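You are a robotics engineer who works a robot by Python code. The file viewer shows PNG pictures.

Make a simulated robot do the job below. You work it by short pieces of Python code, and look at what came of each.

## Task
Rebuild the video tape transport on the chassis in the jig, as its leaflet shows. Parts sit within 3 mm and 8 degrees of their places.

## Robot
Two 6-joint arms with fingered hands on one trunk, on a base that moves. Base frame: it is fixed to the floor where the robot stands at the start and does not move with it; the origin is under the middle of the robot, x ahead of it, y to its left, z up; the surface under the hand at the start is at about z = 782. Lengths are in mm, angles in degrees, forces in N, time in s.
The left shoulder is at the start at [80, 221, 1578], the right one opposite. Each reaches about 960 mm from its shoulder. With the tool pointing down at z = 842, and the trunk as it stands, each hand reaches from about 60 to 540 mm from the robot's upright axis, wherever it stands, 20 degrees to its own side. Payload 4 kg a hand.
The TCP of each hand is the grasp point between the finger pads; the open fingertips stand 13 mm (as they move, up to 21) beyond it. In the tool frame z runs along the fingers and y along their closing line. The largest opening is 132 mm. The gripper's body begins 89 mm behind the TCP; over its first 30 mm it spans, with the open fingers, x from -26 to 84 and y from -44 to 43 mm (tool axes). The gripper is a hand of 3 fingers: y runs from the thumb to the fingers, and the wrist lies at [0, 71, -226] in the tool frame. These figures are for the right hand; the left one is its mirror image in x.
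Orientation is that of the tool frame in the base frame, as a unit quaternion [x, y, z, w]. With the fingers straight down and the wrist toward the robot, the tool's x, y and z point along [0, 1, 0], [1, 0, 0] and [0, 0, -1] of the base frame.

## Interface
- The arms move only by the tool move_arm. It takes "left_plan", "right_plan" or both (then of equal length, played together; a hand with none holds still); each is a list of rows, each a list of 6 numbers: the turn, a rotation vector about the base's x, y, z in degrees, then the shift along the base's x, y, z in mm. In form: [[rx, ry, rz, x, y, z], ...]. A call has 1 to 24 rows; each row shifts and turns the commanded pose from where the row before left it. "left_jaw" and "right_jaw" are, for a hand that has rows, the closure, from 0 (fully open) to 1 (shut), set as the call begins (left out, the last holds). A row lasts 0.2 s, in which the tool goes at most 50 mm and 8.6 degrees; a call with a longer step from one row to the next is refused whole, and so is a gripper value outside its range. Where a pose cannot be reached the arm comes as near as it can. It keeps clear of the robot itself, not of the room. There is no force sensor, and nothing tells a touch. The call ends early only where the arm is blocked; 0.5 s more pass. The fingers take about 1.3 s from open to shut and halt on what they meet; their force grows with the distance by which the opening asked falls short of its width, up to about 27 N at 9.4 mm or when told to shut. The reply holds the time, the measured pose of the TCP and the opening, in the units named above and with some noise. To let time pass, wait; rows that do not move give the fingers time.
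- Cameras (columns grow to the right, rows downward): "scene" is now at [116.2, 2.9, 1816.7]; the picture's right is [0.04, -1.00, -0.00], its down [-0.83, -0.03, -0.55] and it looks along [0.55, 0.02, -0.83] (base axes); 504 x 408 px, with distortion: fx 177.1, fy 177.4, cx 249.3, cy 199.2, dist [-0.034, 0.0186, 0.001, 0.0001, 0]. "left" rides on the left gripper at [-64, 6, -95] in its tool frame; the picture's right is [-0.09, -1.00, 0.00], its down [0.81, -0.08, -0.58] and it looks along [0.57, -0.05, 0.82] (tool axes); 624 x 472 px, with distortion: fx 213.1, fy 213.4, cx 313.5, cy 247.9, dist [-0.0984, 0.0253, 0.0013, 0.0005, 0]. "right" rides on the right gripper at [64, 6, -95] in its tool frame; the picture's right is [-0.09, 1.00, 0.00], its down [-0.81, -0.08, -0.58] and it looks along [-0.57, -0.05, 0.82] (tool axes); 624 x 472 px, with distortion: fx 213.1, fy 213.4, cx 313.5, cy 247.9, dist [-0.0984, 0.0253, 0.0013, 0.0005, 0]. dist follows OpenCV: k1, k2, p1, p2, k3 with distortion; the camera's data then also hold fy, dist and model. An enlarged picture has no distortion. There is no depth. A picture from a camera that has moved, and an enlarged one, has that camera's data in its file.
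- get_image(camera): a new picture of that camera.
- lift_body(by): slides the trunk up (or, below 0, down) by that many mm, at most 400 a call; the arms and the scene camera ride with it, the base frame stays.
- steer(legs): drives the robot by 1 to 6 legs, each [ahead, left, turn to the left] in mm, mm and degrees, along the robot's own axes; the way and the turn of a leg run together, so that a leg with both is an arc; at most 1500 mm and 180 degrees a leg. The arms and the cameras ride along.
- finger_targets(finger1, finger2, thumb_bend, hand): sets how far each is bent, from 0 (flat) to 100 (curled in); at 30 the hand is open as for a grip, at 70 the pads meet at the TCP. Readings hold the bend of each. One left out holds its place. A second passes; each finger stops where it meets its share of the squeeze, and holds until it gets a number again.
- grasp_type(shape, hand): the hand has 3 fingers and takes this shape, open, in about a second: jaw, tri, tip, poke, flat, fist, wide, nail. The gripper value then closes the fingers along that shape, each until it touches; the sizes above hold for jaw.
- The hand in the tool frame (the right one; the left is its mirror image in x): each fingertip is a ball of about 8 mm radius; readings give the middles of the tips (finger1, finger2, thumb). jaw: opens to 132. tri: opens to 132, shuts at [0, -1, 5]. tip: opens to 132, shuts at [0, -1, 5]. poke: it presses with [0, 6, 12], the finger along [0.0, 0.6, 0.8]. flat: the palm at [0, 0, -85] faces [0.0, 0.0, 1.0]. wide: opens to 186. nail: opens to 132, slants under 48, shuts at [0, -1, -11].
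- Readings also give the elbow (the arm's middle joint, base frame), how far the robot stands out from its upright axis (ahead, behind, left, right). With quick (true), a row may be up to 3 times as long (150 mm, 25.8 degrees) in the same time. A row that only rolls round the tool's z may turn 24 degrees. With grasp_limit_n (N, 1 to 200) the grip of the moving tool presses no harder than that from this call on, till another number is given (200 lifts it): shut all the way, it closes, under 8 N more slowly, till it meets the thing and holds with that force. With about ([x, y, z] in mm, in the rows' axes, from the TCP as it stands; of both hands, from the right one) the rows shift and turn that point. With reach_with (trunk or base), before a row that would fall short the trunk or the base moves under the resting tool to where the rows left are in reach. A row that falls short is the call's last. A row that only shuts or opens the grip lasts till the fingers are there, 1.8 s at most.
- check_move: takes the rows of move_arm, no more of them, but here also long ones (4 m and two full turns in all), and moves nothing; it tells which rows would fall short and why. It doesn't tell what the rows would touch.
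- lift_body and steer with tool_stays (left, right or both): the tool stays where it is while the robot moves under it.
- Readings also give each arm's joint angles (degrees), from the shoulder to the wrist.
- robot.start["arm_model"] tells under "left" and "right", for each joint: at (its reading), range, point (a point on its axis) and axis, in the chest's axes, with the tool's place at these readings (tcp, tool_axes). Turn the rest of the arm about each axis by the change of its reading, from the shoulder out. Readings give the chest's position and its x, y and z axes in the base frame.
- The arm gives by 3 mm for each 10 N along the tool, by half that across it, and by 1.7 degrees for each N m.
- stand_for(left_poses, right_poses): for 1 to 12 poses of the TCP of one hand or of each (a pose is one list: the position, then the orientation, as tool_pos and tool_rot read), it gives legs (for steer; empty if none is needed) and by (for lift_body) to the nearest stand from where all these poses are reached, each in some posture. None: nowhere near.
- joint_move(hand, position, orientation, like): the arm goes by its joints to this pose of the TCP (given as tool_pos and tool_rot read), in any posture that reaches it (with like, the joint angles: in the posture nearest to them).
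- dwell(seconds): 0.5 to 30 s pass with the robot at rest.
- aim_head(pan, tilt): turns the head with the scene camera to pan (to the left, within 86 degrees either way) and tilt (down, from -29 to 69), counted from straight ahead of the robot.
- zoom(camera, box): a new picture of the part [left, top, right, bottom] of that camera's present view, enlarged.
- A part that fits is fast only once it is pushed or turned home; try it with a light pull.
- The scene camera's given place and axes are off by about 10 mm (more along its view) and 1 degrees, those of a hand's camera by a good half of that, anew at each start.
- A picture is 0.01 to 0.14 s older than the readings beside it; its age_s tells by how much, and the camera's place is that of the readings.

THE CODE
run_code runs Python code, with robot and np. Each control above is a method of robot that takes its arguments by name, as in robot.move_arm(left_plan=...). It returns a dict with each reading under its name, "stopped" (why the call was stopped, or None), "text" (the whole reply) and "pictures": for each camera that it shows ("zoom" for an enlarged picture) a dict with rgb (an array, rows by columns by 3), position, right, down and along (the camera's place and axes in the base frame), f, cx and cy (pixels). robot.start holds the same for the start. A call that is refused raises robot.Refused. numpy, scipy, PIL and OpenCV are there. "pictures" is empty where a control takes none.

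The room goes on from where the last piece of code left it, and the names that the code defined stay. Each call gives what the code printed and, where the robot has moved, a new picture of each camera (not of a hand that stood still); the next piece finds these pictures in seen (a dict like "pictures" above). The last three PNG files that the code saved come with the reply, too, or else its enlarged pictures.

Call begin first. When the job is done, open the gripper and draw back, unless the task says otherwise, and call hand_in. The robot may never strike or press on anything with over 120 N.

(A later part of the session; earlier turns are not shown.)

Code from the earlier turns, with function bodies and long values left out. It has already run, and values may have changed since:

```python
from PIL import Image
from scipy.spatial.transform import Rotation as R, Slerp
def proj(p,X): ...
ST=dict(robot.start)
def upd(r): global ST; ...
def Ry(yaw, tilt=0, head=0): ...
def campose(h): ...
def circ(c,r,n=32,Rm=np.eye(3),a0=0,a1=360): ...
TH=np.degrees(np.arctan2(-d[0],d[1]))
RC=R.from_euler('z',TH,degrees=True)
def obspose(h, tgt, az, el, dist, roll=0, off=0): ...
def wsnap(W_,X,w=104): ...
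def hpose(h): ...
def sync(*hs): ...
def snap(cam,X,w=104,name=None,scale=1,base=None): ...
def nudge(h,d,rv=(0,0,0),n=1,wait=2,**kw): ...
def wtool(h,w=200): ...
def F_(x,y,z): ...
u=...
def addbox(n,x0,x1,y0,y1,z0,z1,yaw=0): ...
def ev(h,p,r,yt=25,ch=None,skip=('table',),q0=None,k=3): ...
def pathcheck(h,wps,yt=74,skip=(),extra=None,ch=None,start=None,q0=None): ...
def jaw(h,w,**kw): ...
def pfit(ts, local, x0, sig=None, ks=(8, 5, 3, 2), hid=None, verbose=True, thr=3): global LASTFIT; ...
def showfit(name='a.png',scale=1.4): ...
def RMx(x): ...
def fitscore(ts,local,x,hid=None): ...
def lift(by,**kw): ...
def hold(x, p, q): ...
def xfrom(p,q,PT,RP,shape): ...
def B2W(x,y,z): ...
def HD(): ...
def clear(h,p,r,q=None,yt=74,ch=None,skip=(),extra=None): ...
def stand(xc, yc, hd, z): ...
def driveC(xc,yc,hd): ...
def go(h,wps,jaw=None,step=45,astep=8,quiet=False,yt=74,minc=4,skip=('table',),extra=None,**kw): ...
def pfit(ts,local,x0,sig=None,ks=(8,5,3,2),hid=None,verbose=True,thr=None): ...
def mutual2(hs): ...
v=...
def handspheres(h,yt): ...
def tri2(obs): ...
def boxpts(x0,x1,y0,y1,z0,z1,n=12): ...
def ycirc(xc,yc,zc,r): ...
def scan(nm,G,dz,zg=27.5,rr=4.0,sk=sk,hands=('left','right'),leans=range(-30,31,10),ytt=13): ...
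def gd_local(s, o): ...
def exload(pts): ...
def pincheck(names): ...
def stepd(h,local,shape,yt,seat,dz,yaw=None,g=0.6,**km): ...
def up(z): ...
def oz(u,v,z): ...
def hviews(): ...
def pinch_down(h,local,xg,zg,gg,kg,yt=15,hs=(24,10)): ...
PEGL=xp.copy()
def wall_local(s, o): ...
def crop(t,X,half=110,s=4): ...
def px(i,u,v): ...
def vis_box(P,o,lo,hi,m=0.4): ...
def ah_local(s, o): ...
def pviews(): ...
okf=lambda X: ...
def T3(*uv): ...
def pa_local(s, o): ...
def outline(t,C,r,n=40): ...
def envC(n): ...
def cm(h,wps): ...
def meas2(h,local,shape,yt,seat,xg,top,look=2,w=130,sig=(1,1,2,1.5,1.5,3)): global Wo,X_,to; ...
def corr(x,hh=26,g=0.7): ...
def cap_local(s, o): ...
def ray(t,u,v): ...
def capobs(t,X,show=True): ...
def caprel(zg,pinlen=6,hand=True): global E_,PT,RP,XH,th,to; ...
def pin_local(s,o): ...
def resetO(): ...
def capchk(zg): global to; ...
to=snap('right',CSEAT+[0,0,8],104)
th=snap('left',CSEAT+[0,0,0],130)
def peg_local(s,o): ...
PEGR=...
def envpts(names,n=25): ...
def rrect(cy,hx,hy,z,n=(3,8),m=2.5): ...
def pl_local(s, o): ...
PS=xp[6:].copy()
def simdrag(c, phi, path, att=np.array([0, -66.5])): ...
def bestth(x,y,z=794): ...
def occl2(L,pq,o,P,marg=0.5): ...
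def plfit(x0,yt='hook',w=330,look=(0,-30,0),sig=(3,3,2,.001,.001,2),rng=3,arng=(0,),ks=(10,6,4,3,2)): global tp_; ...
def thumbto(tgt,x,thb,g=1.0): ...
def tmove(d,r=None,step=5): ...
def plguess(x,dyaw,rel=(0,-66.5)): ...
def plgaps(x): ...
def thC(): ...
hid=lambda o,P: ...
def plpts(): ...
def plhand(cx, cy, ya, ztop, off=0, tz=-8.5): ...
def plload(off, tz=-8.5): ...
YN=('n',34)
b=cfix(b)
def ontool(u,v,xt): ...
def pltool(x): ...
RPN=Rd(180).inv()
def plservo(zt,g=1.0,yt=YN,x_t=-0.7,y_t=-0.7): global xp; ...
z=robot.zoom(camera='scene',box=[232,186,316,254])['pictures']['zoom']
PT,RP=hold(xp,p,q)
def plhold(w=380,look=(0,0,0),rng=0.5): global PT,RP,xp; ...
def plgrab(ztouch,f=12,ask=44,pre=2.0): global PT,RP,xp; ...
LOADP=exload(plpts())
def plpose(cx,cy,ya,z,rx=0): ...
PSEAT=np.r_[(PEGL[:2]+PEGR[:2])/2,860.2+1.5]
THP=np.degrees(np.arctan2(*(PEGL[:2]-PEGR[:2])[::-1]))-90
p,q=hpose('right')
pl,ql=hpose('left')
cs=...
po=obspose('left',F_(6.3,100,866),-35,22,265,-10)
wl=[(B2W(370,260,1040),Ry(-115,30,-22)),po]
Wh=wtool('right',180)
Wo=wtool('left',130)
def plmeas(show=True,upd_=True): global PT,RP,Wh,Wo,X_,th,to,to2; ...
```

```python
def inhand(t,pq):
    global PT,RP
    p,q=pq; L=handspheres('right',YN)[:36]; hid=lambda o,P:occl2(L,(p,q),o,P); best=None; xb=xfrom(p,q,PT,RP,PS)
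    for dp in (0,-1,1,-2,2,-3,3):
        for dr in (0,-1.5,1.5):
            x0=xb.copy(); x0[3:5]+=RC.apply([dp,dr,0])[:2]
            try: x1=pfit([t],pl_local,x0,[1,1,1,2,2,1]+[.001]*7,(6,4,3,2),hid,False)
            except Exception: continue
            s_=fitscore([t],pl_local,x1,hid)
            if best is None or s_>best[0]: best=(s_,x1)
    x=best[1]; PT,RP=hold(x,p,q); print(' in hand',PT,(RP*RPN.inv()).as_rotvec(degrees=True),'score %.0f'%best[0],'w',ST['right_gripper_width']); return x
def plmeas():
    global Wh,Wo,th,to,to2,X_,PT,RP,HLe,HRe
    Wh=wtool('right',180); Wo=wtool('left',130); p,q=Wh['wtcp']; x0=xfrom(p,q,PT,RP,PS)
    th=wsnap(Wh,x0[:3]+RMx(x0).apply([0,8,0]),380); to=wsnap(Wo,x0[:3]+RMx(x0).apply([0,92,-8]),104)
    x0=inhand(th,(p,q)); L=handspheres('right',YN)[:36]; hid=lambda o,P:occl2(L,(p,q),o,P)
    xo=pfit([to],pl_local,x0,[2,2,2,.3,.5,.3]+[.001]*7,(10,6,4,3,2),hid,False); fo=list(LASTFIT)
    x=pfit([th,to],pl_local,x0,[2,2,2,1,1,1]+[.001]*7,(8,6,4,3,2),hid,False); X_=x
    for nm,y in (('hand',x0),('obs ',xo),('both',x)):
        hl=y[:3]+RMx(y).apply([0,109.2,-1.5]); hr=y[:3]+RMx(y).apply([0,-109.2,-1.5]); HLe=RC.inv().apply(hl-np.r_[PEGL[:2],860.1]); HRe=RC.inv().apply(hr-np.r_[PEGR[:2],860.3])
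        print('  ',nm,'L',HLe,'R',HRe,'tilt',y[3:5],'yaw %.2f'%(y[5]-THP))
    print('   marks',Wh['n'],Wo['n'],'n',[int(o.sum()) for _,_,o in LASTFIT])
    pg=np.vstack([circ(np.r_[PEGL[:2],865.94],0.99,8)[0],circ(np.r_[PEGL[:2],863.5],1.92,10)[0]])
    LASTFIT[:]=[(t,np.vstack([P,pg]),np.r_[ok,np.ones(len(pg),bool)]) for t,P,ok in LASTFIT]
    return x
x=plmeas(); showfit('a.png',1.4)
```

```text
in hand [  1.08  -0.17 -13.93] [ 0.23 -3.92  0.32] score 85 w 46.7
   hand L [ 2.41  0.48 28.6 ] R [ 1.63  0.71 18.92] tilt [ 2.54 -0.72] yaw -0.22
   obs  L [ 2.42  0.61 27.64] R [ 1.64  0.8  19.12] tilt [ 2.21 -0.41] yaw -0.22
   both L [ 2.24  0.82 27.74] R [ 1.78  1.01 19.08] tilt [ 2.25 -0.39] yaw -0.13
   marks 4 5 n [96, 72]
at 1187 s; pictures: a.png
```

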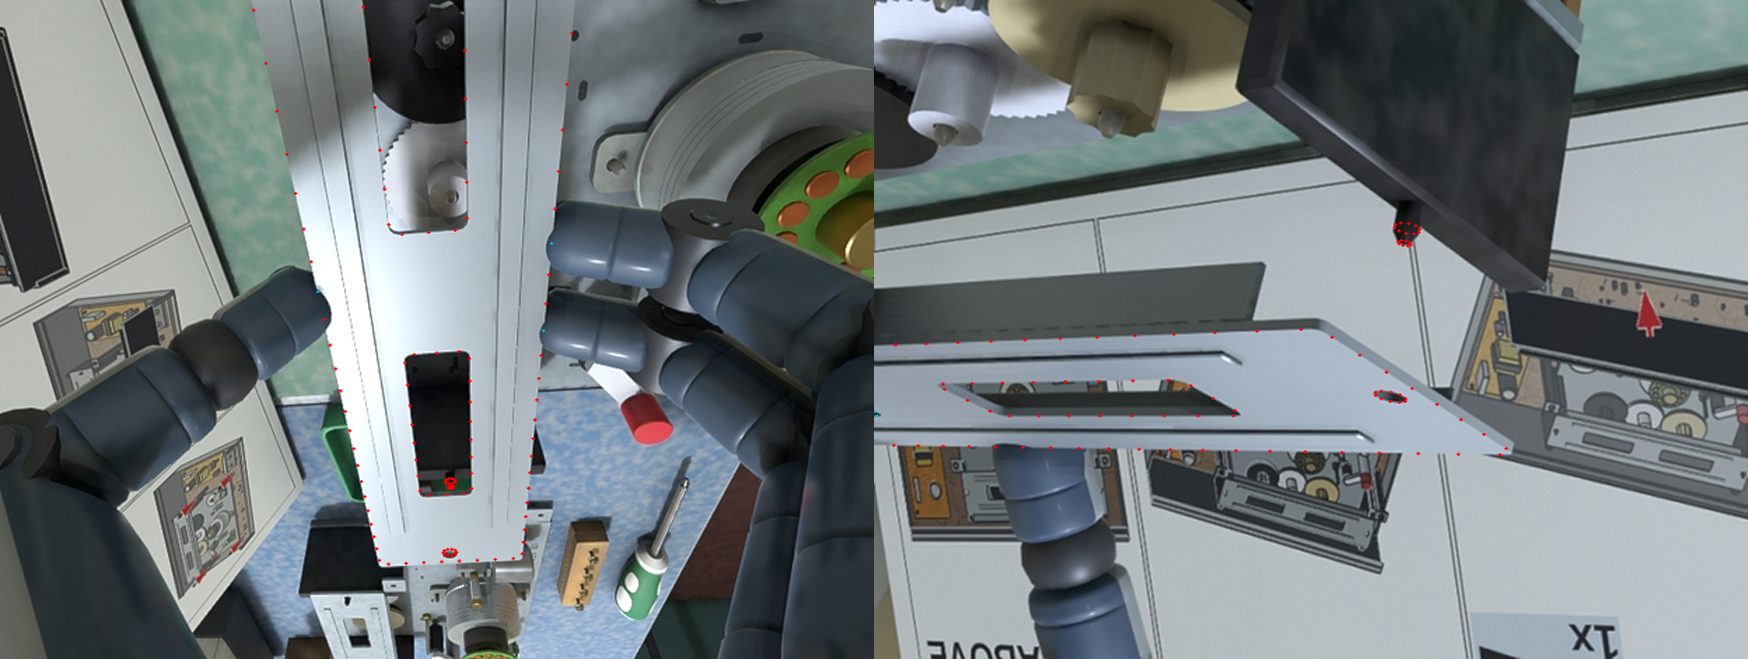

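```python
def plstep(zc,pitch=None,g=1.0,roll=True,n=None):
    # zc: wanted height of the underside's centre above the wall tops
    x=X_; p,q=Wh['wtcp']; tl=RC.inv().apply([x[3],x[4],0])
    rv=np.array([0 if pitch is None else pitch-tl[0], -tl[1]*0.7 if (roll and abs(tl[1])>0.8) else 0, 0.]); e=x[5]-THP
    if abs(e)>0.12: rv[2]=-e*g
    rv=RC.apply(rv); c=np.r_[(PSEAT[:2]-x[:2])*g,zc+1.5+860.2-x[2]]
    a=x[:3]-p; d=c+a-R.from_rotvec(rv,degrees=True).apply(a); print('d',d,'rv',rv)
    nudge('right',d,rv,n=n or max(2,int(np.ceil(abs(d[2])/3))),wait=3); return plmeas()
x=plstep(10.5,-0.2); showfit('a.png',1.4)
```

```text
d [ -1.89  -1.57 -12.91] rv [-2.41 -0.17  0.13]
 in hand [  1.05  -0.18 -13.91] [ 0.07 -3.93  0.28] score 79 w 46.7
   hand L [-0.69 -1.11 10.35] R [ 0.19 -1.09 10.32] tilt [ 0.   -0.65] yaw 0.23
   obs  L [-0.85 -1.08  9.44] R [ 0.09 -1.05 10.97] tilt [-0.4  -0.74] yaw 0.25
   both L [-0.86 -0.99  9.5 ] R [ 0.27 -0.96 10.84] tilt [-0.35 -0.77] yaw 0.30
   marks 4 5 n [92, 73]
at 1189 s; pictures: scene, right, a.png
```

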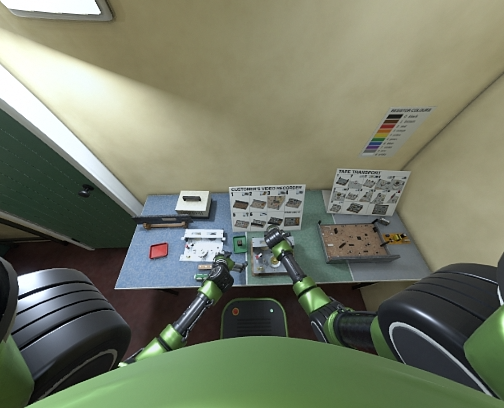

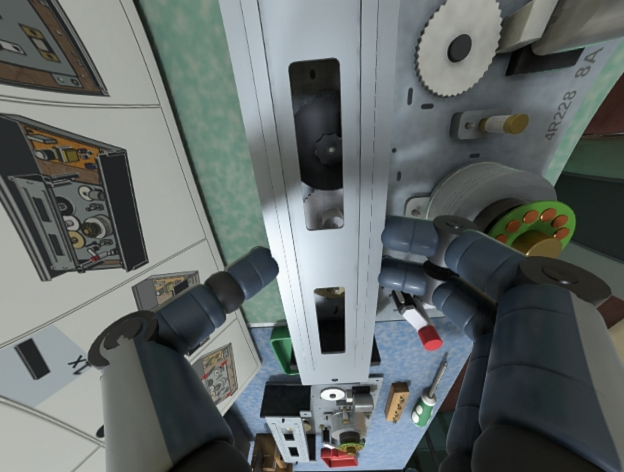

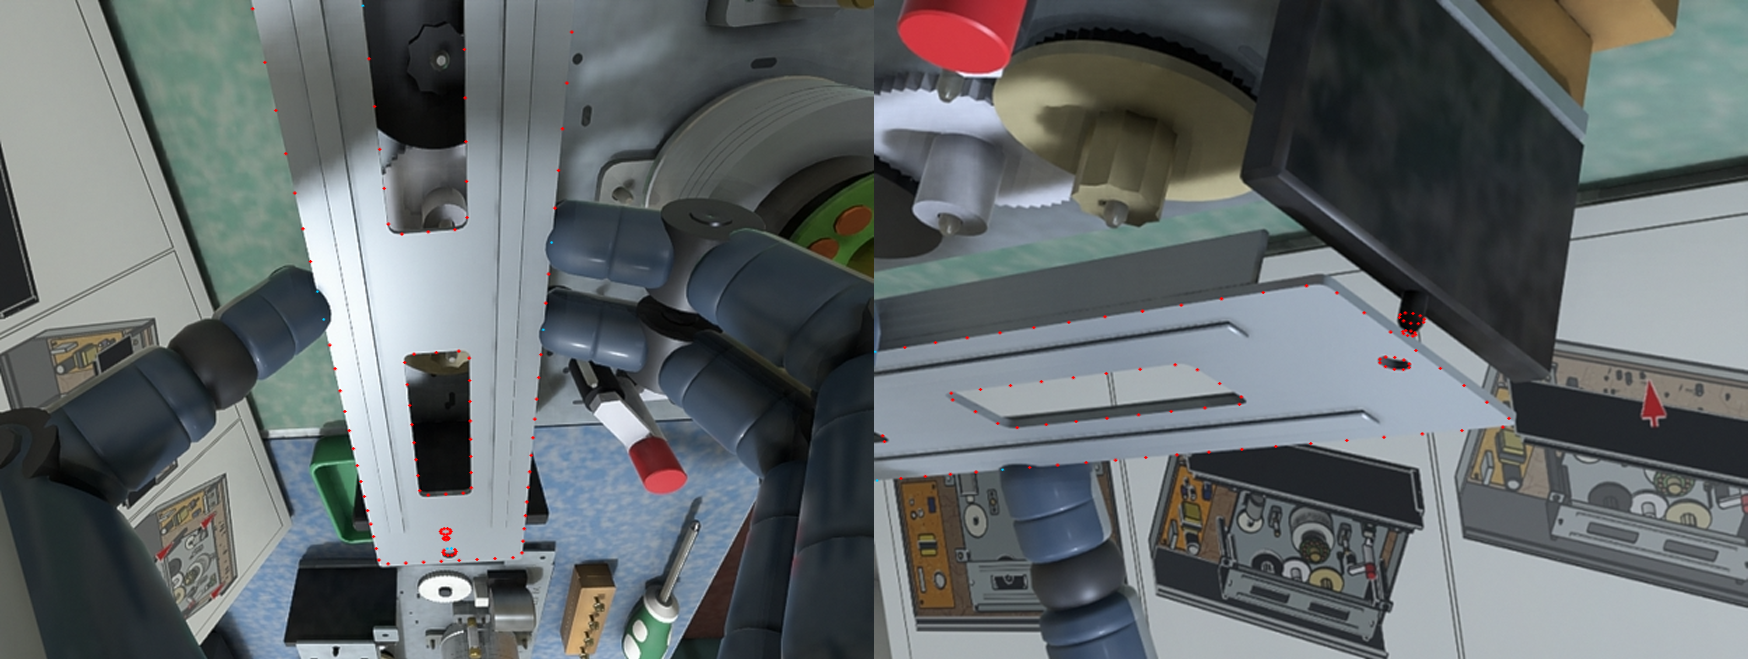

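```python
for i in range(4):
    x=plstep(9.0,None,g=0.6,roll=False)
    if max(np.hypot(*HLe[:2]),np.hypot(*HRe[:2]))<0.5: break
showfit('a.png',1.4)
```

```text
d [ 0.15  0.59 -1.17] rv [ 0.    0.   -0.18]
 in hand [  0.97  -0.32 -13.98] [-0.71 -1.83  0.24] score 83 w 46.0
   hand L [ 0.27 -0.74  4.83] R [-0.8  -0.57 12.68] tilt [-2.12  0.05] yaw -0.29
   obs  L [ 0.11 -0.7   3.85] R [-0.99 -0.46 13.38] tilt [-2.56  0.06] yaw -0.29
   both L [ 0.08 -0.6   3.91] R [-0.7  -0.37 13.17] tilt [-2.49  0.03] yaw -0.21
   marks 4 4 n [96, 73]
d [0.16 0.26 0.46] rv [0.   0.   0.13]
 in hand [  0.94  -0.31 -13.94] [-0.66 -1.73  0.24] score 82 w 46.0
   hand L [ 0.66 -0.34  4.58] R [-0.22 -0.14 13.14] tilt [-2.3  -0.08] yaw -0.23
   obs  L [ 0.66 -0.44  3.77] R [-0.32 -0.18 13.79] tilt [-2.69  0.02] yaw -0.26
   both L [ 0.49 -0.19  3.93] R [-0.09  0.05 13.51] tilt [-2.57  0.01] yaw -0.16
   marks 4 4 n [95, 72]
d [-0.12 -0.01  0.28] rv [0.   0.   0.09]
 in hand [  0.94  -0.3  -13.93] [-0.59 -1.78  0.26] score 82 w 46.0
   hand L [ 0.75 -0.42  4.66] R [-0.34 -0.23 12.91] tilt [-2.22 -0.05] yaw -0.29
   obs  L [ 0.6  -0.46  3.79] R [-0.47 -0.2  13.66] tilt [-2.65  0.02] yaw -0.29
   both L [ 0.57 -0.33  3.87] R [-0.2  -0.08 13.41] tilt [-2.56 -0.02] yaw -0.20
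   marks 4 4 n [96, 72]
d [-0.12  0.07  0.36] rv [0.   0.   0.12]
 in hand [  0.96  -0.3  -13.94] [-0.52 -1.77  0.27] score 83 w 46.0
   hand L [-0.8   0.06  4.17] R [ 0.37  0.3  13.56] tilt [-2.5  -0.32] yaw 0.31
   obs  L [-0.62 -0.21  3.92] R [ 0.34  0.04 13.73] tilt [-2.64  0.09] yaw 0.25
   both L [-0.84  0.04  4.07] R [ 0.44  0.29 13.62] tilt [-2.57  0.09] yaw 0.33
   marks 5 4 n [95, 72]
at 1193 s; pictures: scene, a.png
```

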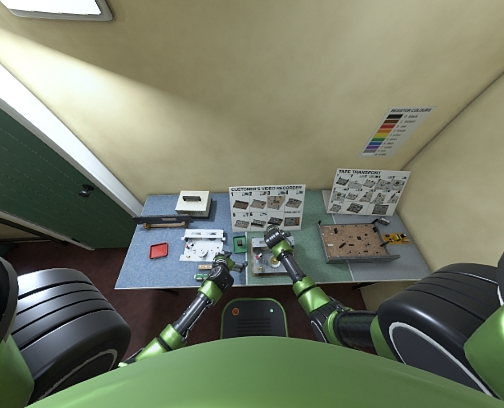

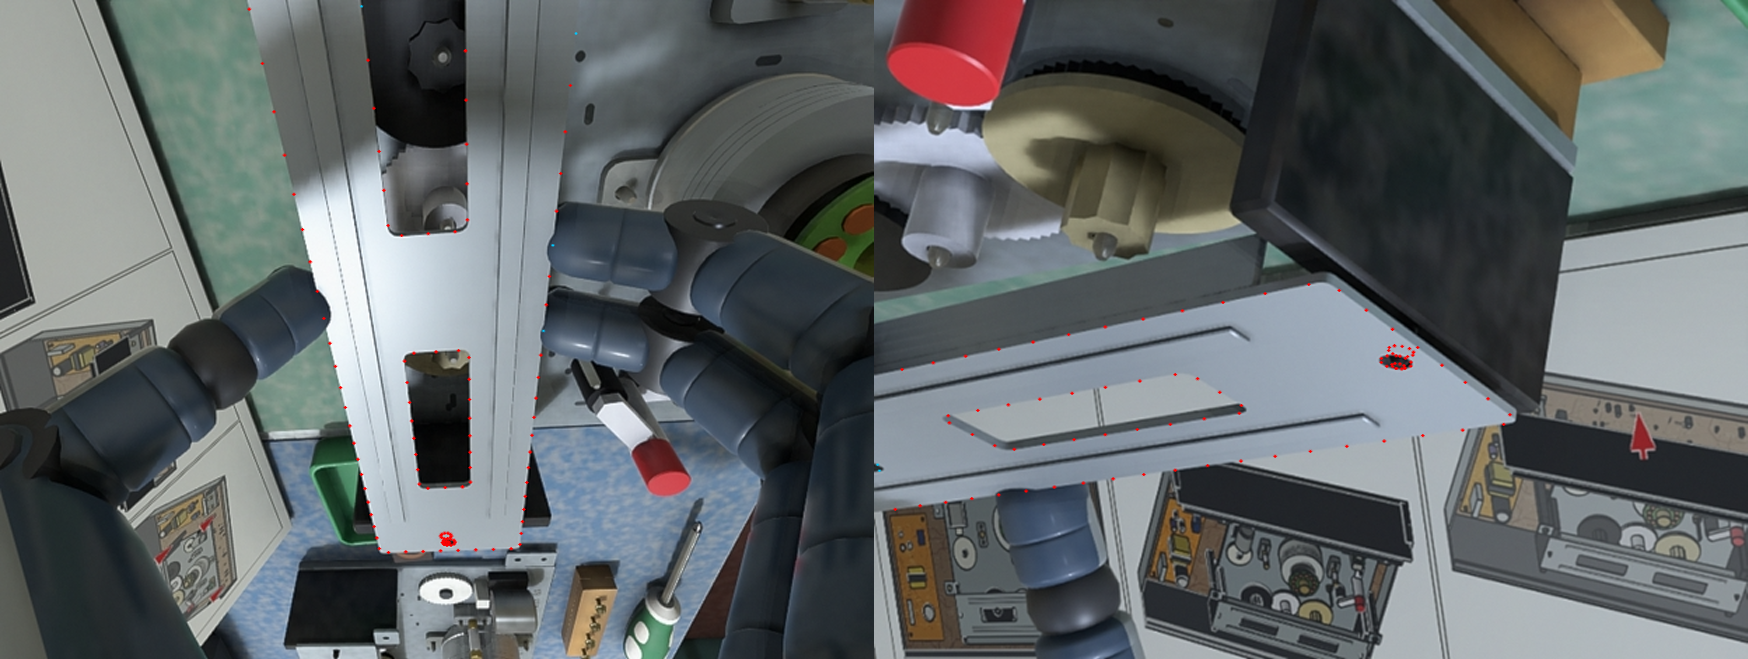

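```python
def plends(zl,zr,g=0.5):
    pitch=np.degrees(np.arcsin((zl-zr)/218.4)); return plstep((zl+zr)/2,pitch,g=g,roll=False,n=3)
x=plends(2.0,8.0); showfit('a.png',1.4)
```

```text
d [ 0.09  0.13 -3.85] rv [ 0.98  0.07 -0.16]
 in hand [  1.    -0.32 -13.95] [-0.66 -1.84  0.39] score 83 w 46.0
   hand L [-0.73 -0.43  3.61] R [-0.39 -0.38  7.3 ] tilt [-1.   -0.31] yaw 0.09
   obs  L [-0.52 -0.65  2.97] R [-0.36 -0.57  7.77] tilt [-1.31 -0.03] yaw 0.04
   both L [-0.82 -0.3   3.2 ] R [-0.3  -0.23  7.57] tilt [-1.2  -0.03] yaw 0.14
   marks 5 5 n [96, 73]
at 1195 s; pictures: scene, right, a.png
```

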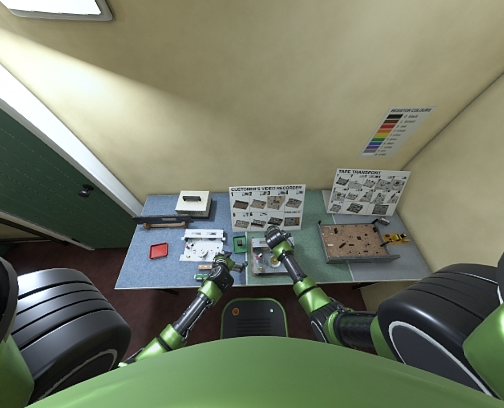

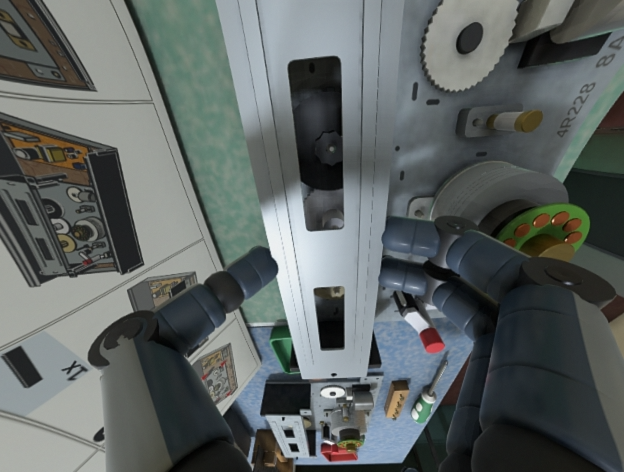

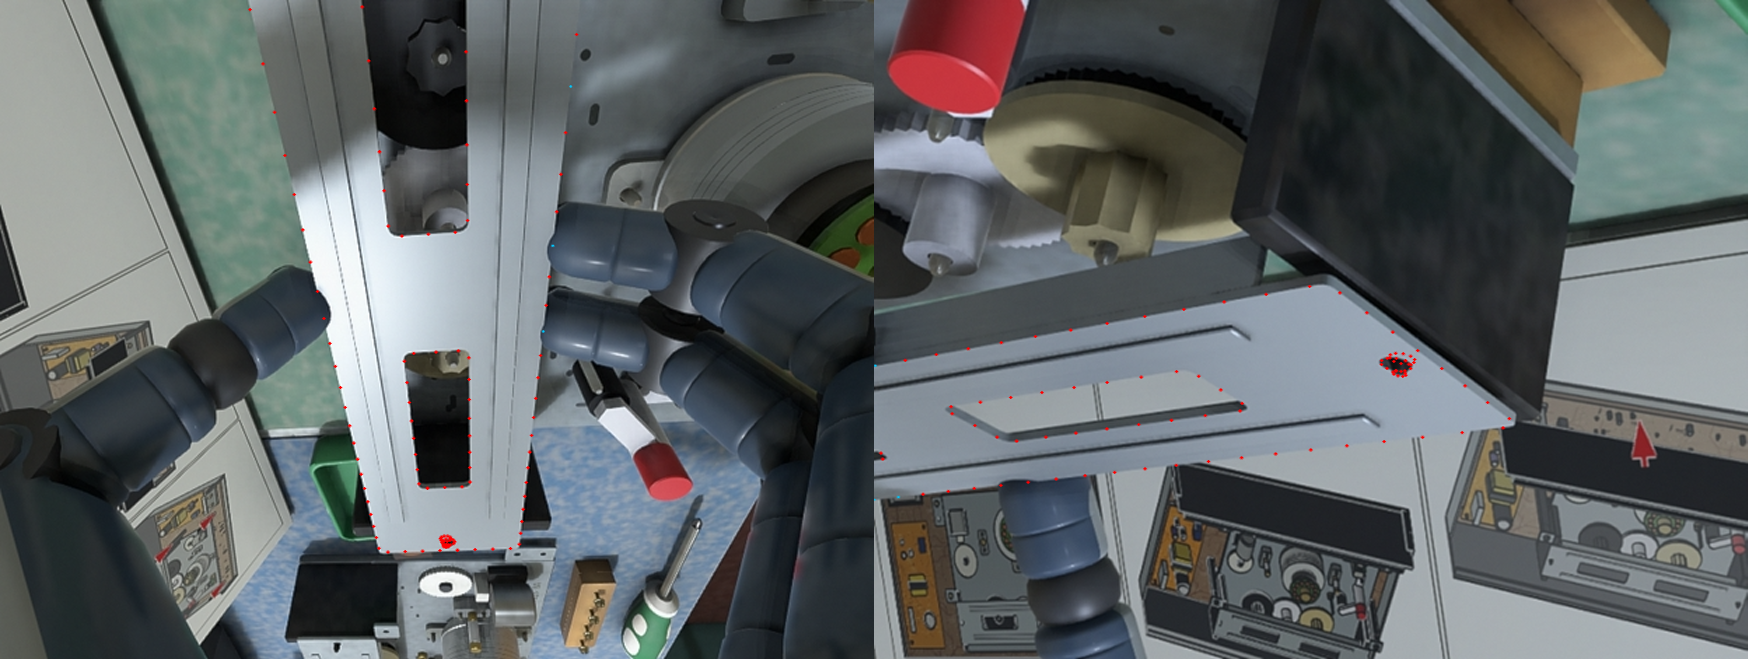

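```python
x=plends(1.8,3.5,0.6)
if HRe[2]<5.0: x=plends(0.5,0.7,0.5)
showfit('a.png',1.4)
```

```text
d [ 0.31  0.34 -2.74] rv [ 0.75  0.05 -0.08]
 in hand [  0.98  -0.32 -13.92] [-0.79 -1.81  0.27] score 81 w 46.0
   hand L [-0.57  0.18  0.97] R [0.43 0.22 3.38] tilt [-0.7   0.19] yaw 0.26
   obs  L [1.22 0.6  0.04] R [2.49 0.64 2.93] tilt [-0.79 -0.26] yaw 0.33
   both L [-0.58 -0.17  1.11] R [ 0.45 -0.12  3.95] tilt [-0.8  0. ] yaw 0.27
   marks 4 4 n [94, 73]
d [ 0.02  0.25 -1.92] rv [ 0.74  0.05 -0.14]
 in hand [  0.97  -0.34 -13.94] [-0.6  -1.38  0.03] score 85 w 46.0
   hand L [-0.7   0.63  0.5 ] R [-0.56  0.65  0.84] tilt [-0.14 -0.06] yaw 0.04
   obs  L [ 1.27  1.13 -0.68] R [1.65 1.15 0.17] tilt [-0.27 -0.15] yaw 0.10
   both L [-0.72  0.5   0.48] R [-0.52  0.52  1.2 ] tilt [-0.25  0.13] yaw 0.05
   marks 5 4 n [94, 72]
at 1197 s; pictures: scene, right, a.png
```

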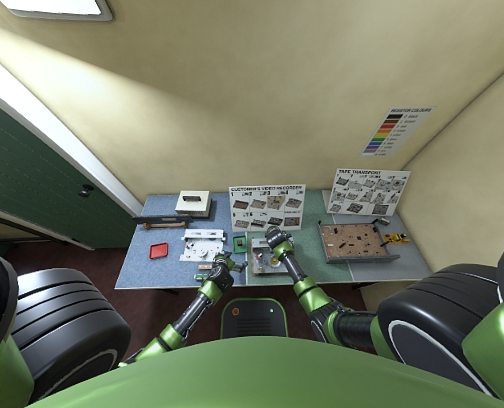

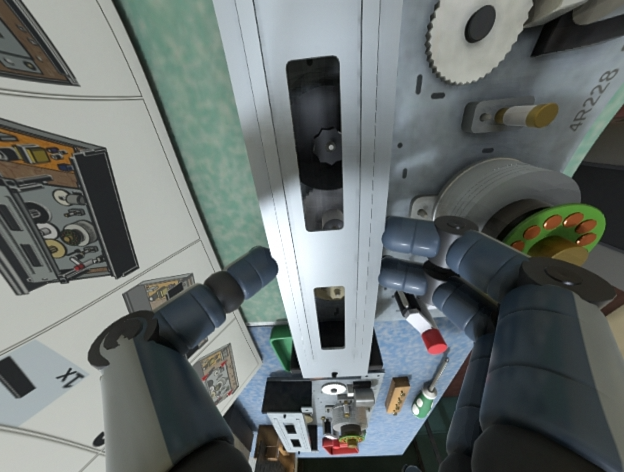

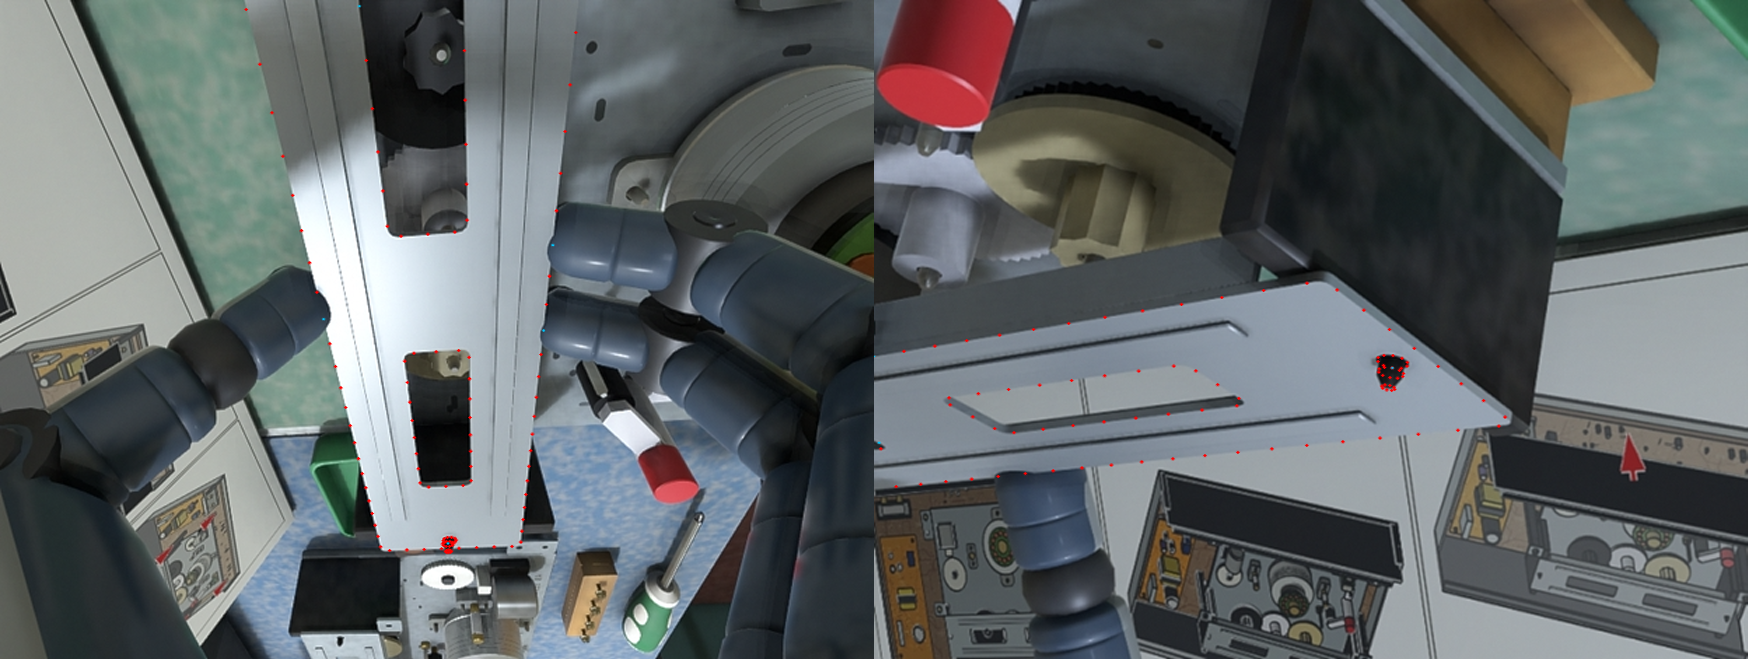

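```python
p,q=Wh['wtcp']
for y,dz in [(31,0),(35,4),(37,6.5)]:
    print(y,clear('right',p+q.apply([0,0,dz]),q,None,('n',y),None,('table','wL','wR','pegL','pegR'))[:4])
```

```text
31 [(12.6, 'stat0', 'finger'), (12.6, 'stat5', 'finger'), (13.5, 'drum0', 'finger'), (13.5, 'drum5', 'finger')]
35 [(7.9, 'drum0', 'finger'), (7.9, 'drum5', 'finger'), (8.1, 'drum1', 'finger'), (8.4, 'stat0', 'finger')]
37 [(4.8, 'drum0', 'finger'), (4.8, 'drum5', 'finger'), (5.1, 'drum1', 'finger'), (6.4, 'stat0', 'finger')]
at 1197 s; pictures: none, as the robot has not moved
```

```python
jaw('right',55.5)
p,q=hpose('right'); xp,thb=plfit(xfrom(p,q,PT+[0,0,0.5],RP,PS),yt=YN,w=380,look=(0,0,0),rng=0.5,sig=(3,3,2,3,3,2)); p,q,pt=pltool(xp); showfit('a.png',1.5)
```

```text
ask 55.5 w 55.6 [[11.6, 35.9, -6.4], [-11.8, 36.3, -4.9], [0.2, -36.9, -6.7]]
plate C [  4.41   1.1  861.59] yaw C -0.1 tilt [0.09 0.05] n 97 score 88 thumb in plate [36.11  0.76 -5.44]
   plate in tool [  1.01  -0.85 -12.49] rot [-0.58 -1.54  0.17] w 55.6 [[11.6, 35.9, -6.4], [-11.8, 36.3, -4.9], [0.2, -36.9, -6.7]] z 849.1
at 1198 s; pictures: scene, right, a.png
```

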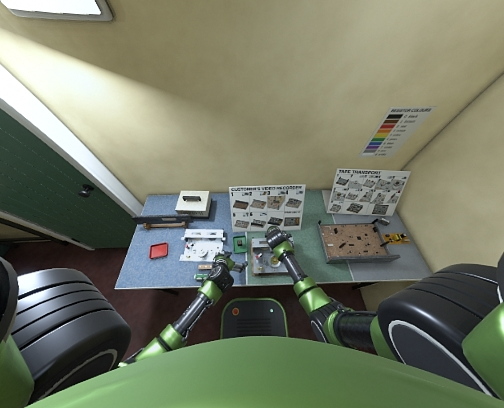

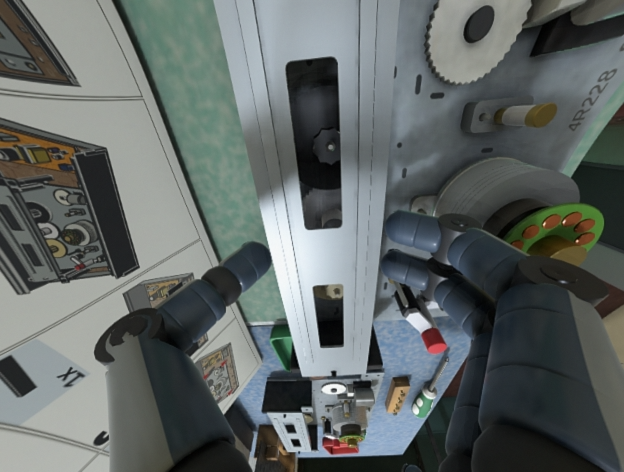

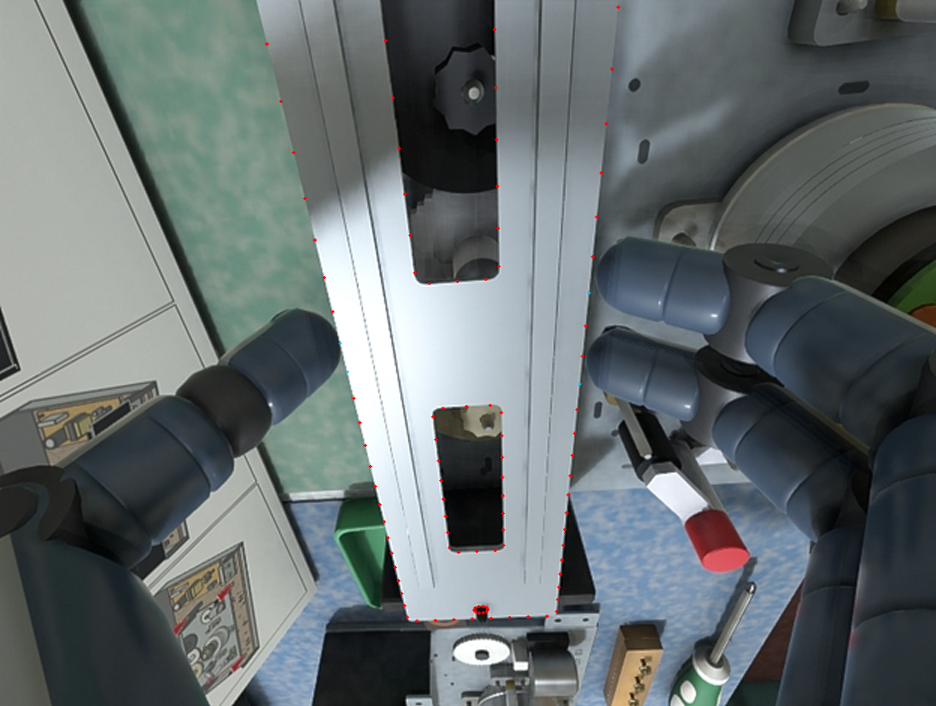

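```python
p,q=hpose('right'); e=q.apply([0,-0.4,0])
nudge('right',np.r_[e[:2],4.0],n=2); jaw('right',60)
nudge('right',np.r_[0,0,24.],n=6); nudge('right',np.r_[0,0,45.],n=3)
Wh=wtool('right',180); Wo=wtool('left',130); p,q=Wh['wtcp']
x0=np.r_[PSEAT,0,0,THP,PS]
th=wsnap(Wh,PSEAT+RC.apply([0,-30,0]),330); to=wsnap(Wo,PSEAT+RC.apply([0,92,-8]),104); th2=wsnap(Wh,np.r_[PEGR[:2],862],104)
L=handspheres('right',('n',38))[:36]; hid=lambda o,P:occl2(L,(p,q),o,P)
XPL=pfit([th,to,th2],pl_local,x0,[2,2,2,1,1,1]+[.001]*7,(8,6,4,3,2),hid,False)
print(Wh['n'],Wo['n'],XPL[:3]-PSEAT,XPL[3:5],XPL[5]-THP,[int(o.sum()) for _,_,o in LASTFIT]); showfit('a.png',1.3)
```

```text
ask 60 w 60.2 [[12.0, 38.0, -2.9], [-11.8, 38.5, -2.5], [-0.3, -38.6, -3.9]]
8 4 [-0.27  0.42 -0.14] [-0.12  0.06] -0.16031329351008594 [92, 71, 14]
at 1203 s; pictures: scene, right, a.png
```

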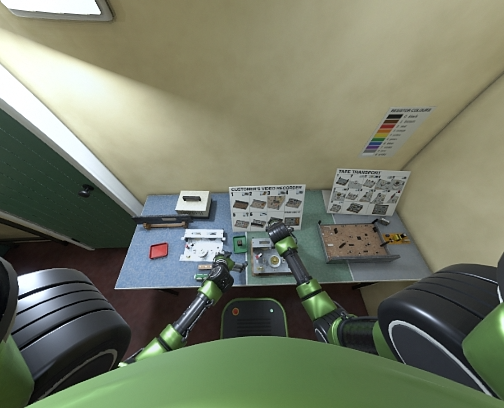

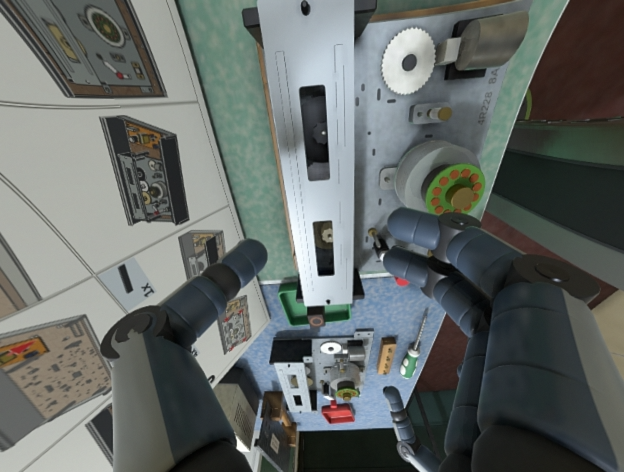

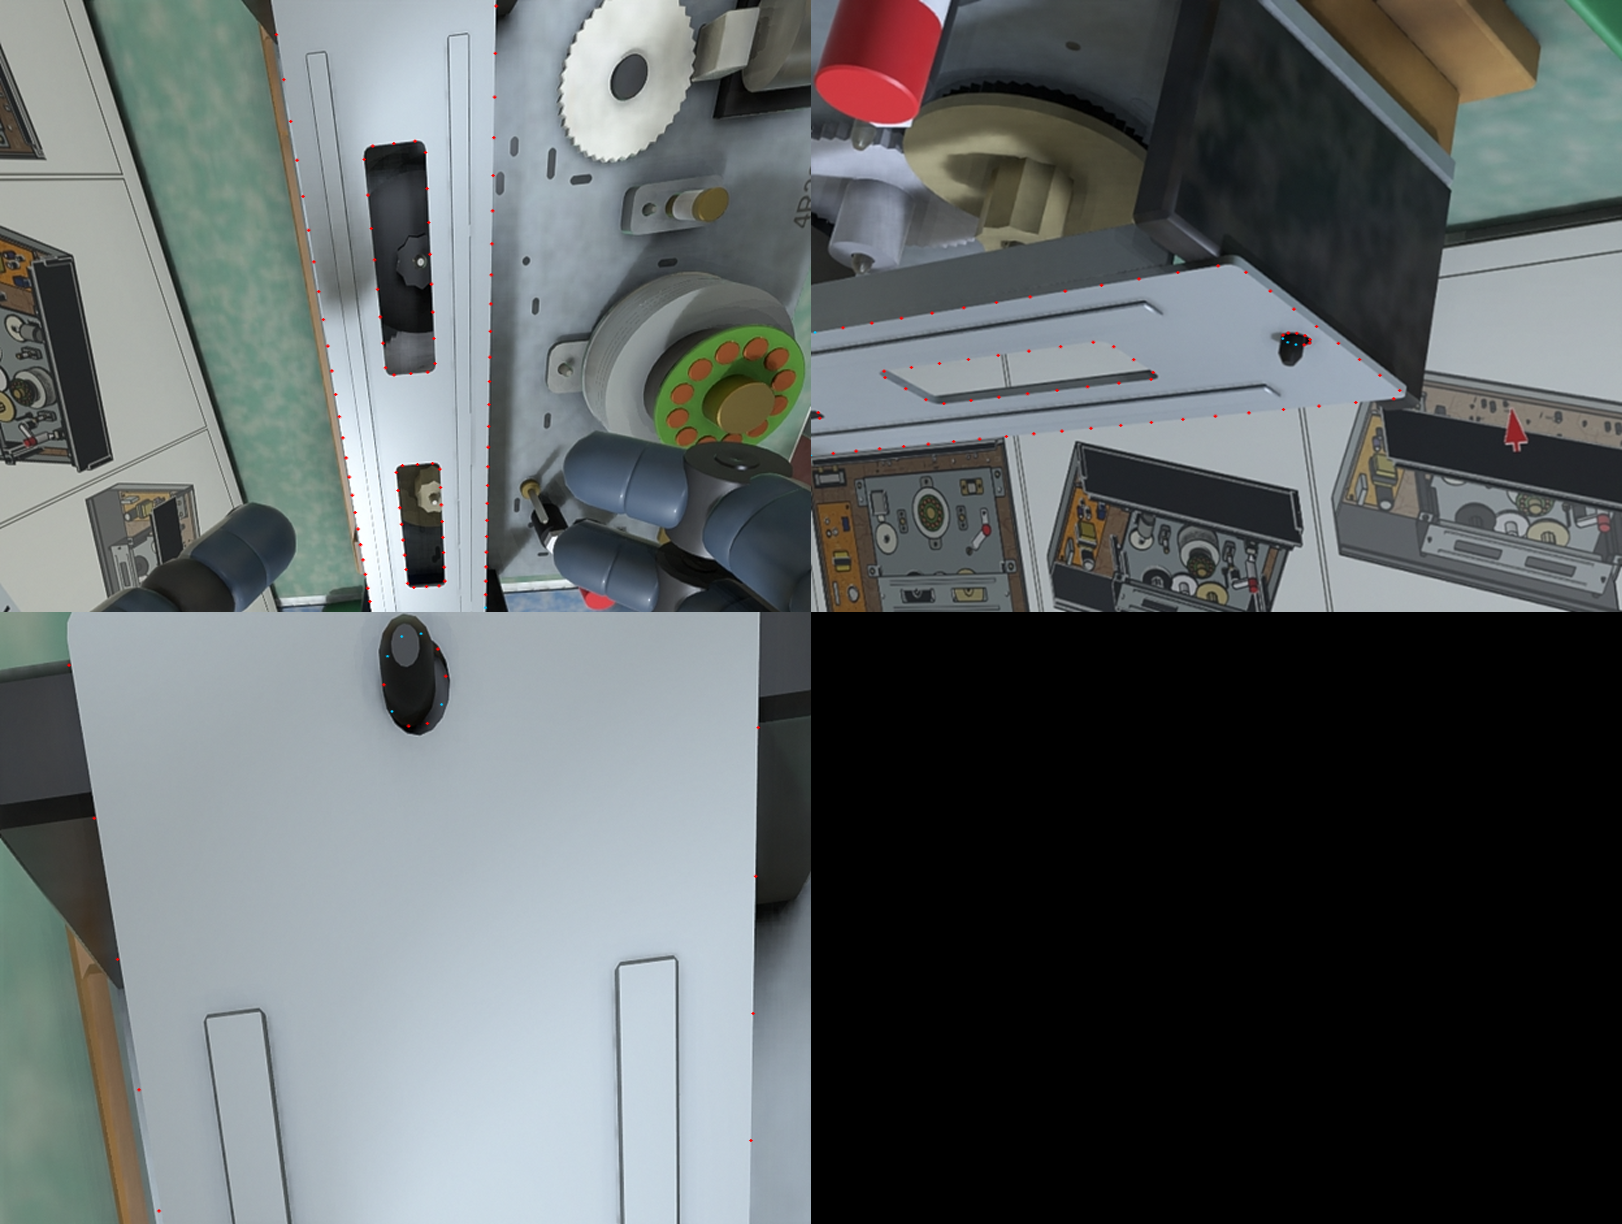

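```python
addbox('plate',-19.2,31.5,-115.5,115.5,851,862)
sync(); p,q=hpose('right')
go('right',[(p+[0,0,50],q),(B2W(380,-300,1060),Ry(HD()+115,15,HD()))],step=35,yt=('n',40))
upd(robot.grasp_type(shape='jaw',hand='right')); sync()
po=obspose('left',F_(-55,0,840),-25,50,330,-10); print(ev('left',*po,74))
go('left',[po],jaw=0.0,step=30,yt=74)
Wo=wtool('left',130); print(Wo['n']); fv1=wsnap(Wo,F_(-55,0,835),230)
Image.fromarray(fv1['rgb'][::-1,::-1]).resize((1248,944),Image.LANCZOS).save('a.png')
b=dict(campose('scene')); u,v=proj(b,F_(240,-740,830))[0]; print(u,v)
z=robot.zoom(camera='scene',box=[u-60,v-44,u+24,v+24])['pictures']['zoom']; Image.fromarray(z['rgb']).resize((1008,816),Image.LANCZOS).save('b.png')
```

```text
right at [ 583.55 -431.03 1059.93] err [ 2.25 -3.27 -0.07] [ 0.07 -0.2  -0.05] w 60.4 q [4, -26, 0, 130, -35, -72, -113] t 1205.5
   clearance (74.1, 'sthub0', 'finger')
None
Traceback (most recent call last):
  File "code357", line 6, in <module>
    go('left',[po],jaw=0.0,step=30,yt=74)
    ~~^^^^^^^^^^^^^^^^^^^^^^^^^^^^^^^^^^^
  File "code93", line 6, in go
    if min(c[1] for c in pc)<1 or min(c[0][0] for c in pc)<minc: raise RuntimeError('path refused %s'%pc)
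                                                                 ^^^^^^^^^^^^^^^^^^^^^^^^^^^^^^^^^^^^^^^^
RuntimeError: path refused [((68.9, 'other', 'finger'), -1)]
at 1206 s; pictures: scene, right
```

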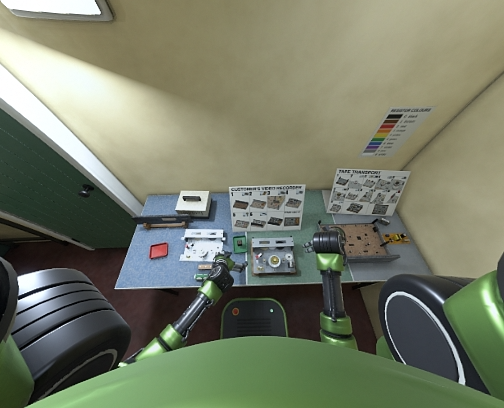

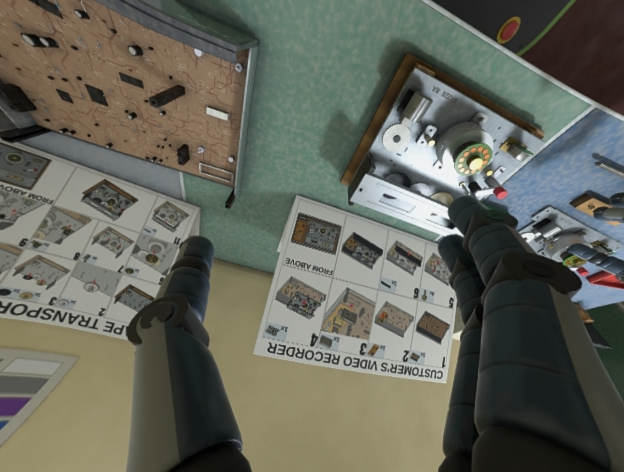

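```python
go('left',[(B2W(380,270,1040),Ry(-115,30,-22))],step=35,yt=48)
w=(F_(-25,0,955),Ry(100,8,4)); print(ev('right',*w,74))
go('right',[w],step=30,yt=74)
Wh=wtool('right',160); print(Wh['n']); fv1=wsnap(Wh,F_(-58,0,830),330)
Image.fromarray(fv1['rgb'][::-1,::-1]).resize((1248,944),Image.LANCZOS).save('a.png')
w=(F_(90,-480,1020),Ry(75,30,-35)); print(ev('right',*w,74),pathcheck('right',[(F_(-25,-150,1040),Ry(100,15,0)),w],74,('table',)))
```

```text
left at [ 538.37  140.13 1040.85] err [-3.17 -0.72  0.85] [ 0.12  0.19 -0.11] w 78.7 q [14, -34, 0, 129, -18, -48, -116] t 1208.3
   clearance (71.5, 'other', 'finger')
([-29, -4, 0, 97, -41, -101, -69], [(79.6, 'plate', 'finger'), (82.7, 'redcap4', 'finger'), (82.7, 'redcap5', 'finger')])
right at [ 616.23 -243.19  955.9 ] err [1.63 1.85 0.9 ] [-0.33  0.4   0.02] w 131.0 q [-30, -4, 0, 97, -41, -102, -69] t 1210.5
   clearance (79.6, 'plate', 'finger')
10
([31, 13, 0, 80, -49, -64, -80], [(162.4, 'vcr', 'finger'), (173.7, 'vcrpost', 'finger'), (178.0, 's2board', 'finger')]) [((86.9, 'plate', 'finger'), 14), ((150.8, 'pegR', 'finger'), 27)]
at 1210 s; pictures: scene, right, left, a.png
```

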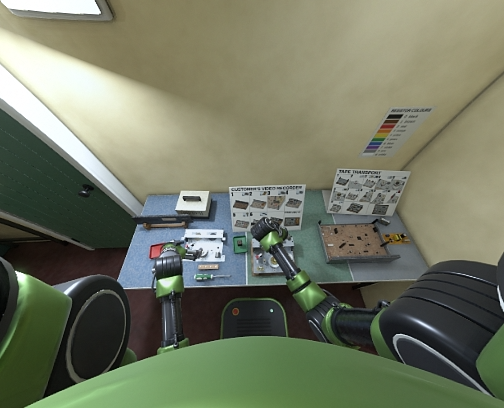

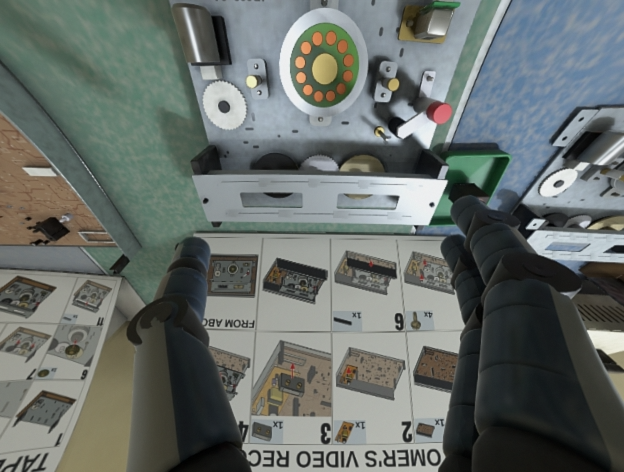

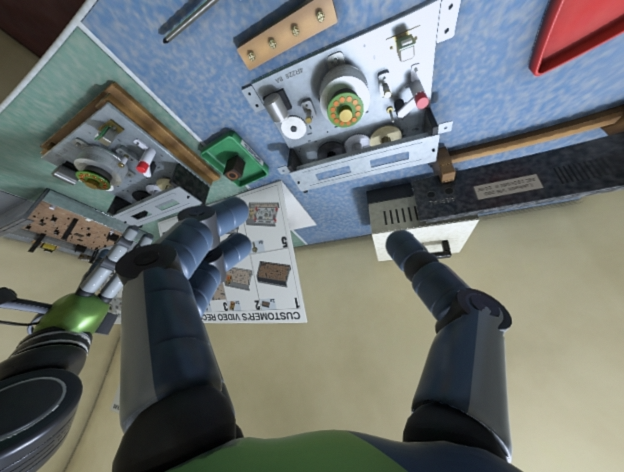

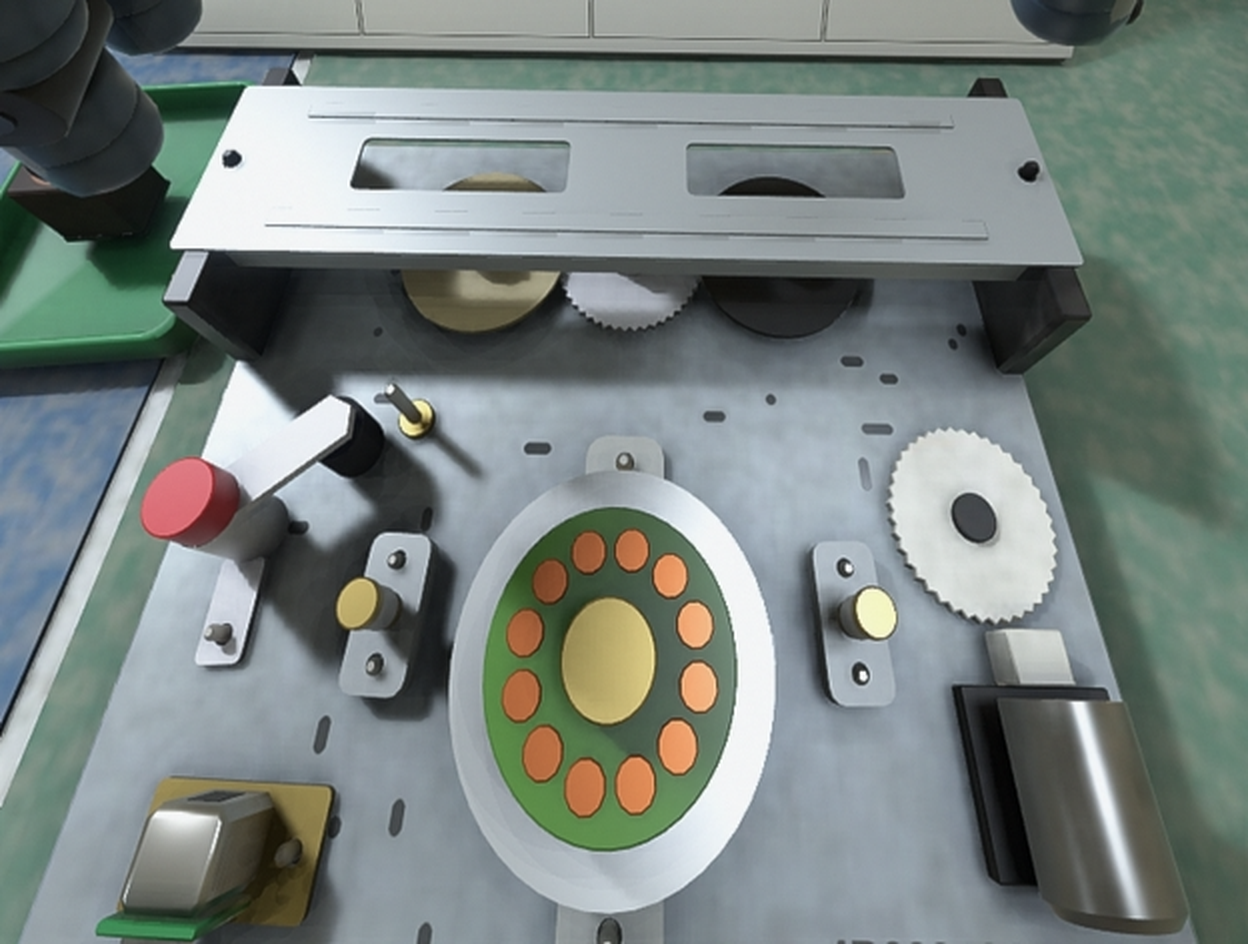

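```python
go('right',[(F_(-25,-150,1040),Ry(100,15,0)),w],step=40,yt=74)
t=snap('right',F_(225,-730,835),104); Image.fromarray(t['rgb'][::-1,::-1]).resize((1248,944),Image.LANCZOS).save('a.png')
t=snap('right',F_(235,-560,835),130); Image.fromarray(t['rgb'][::-1,::-1]).resize((1248,944),Image.LANCZOS).save('b.png')
```

```text
right at [ 764.69 -717.06 1019.51] err [ 2.51 -1.   -0.49] [ 0.21  0.28 -0.01] w 131.0 q [31, 13, 0, 81, -49, -64, -81] t 1214.4
   clearance (86.9, 'plate', 'finger')
at 1214 s; pictures: scene, right, a.png, b.png
```

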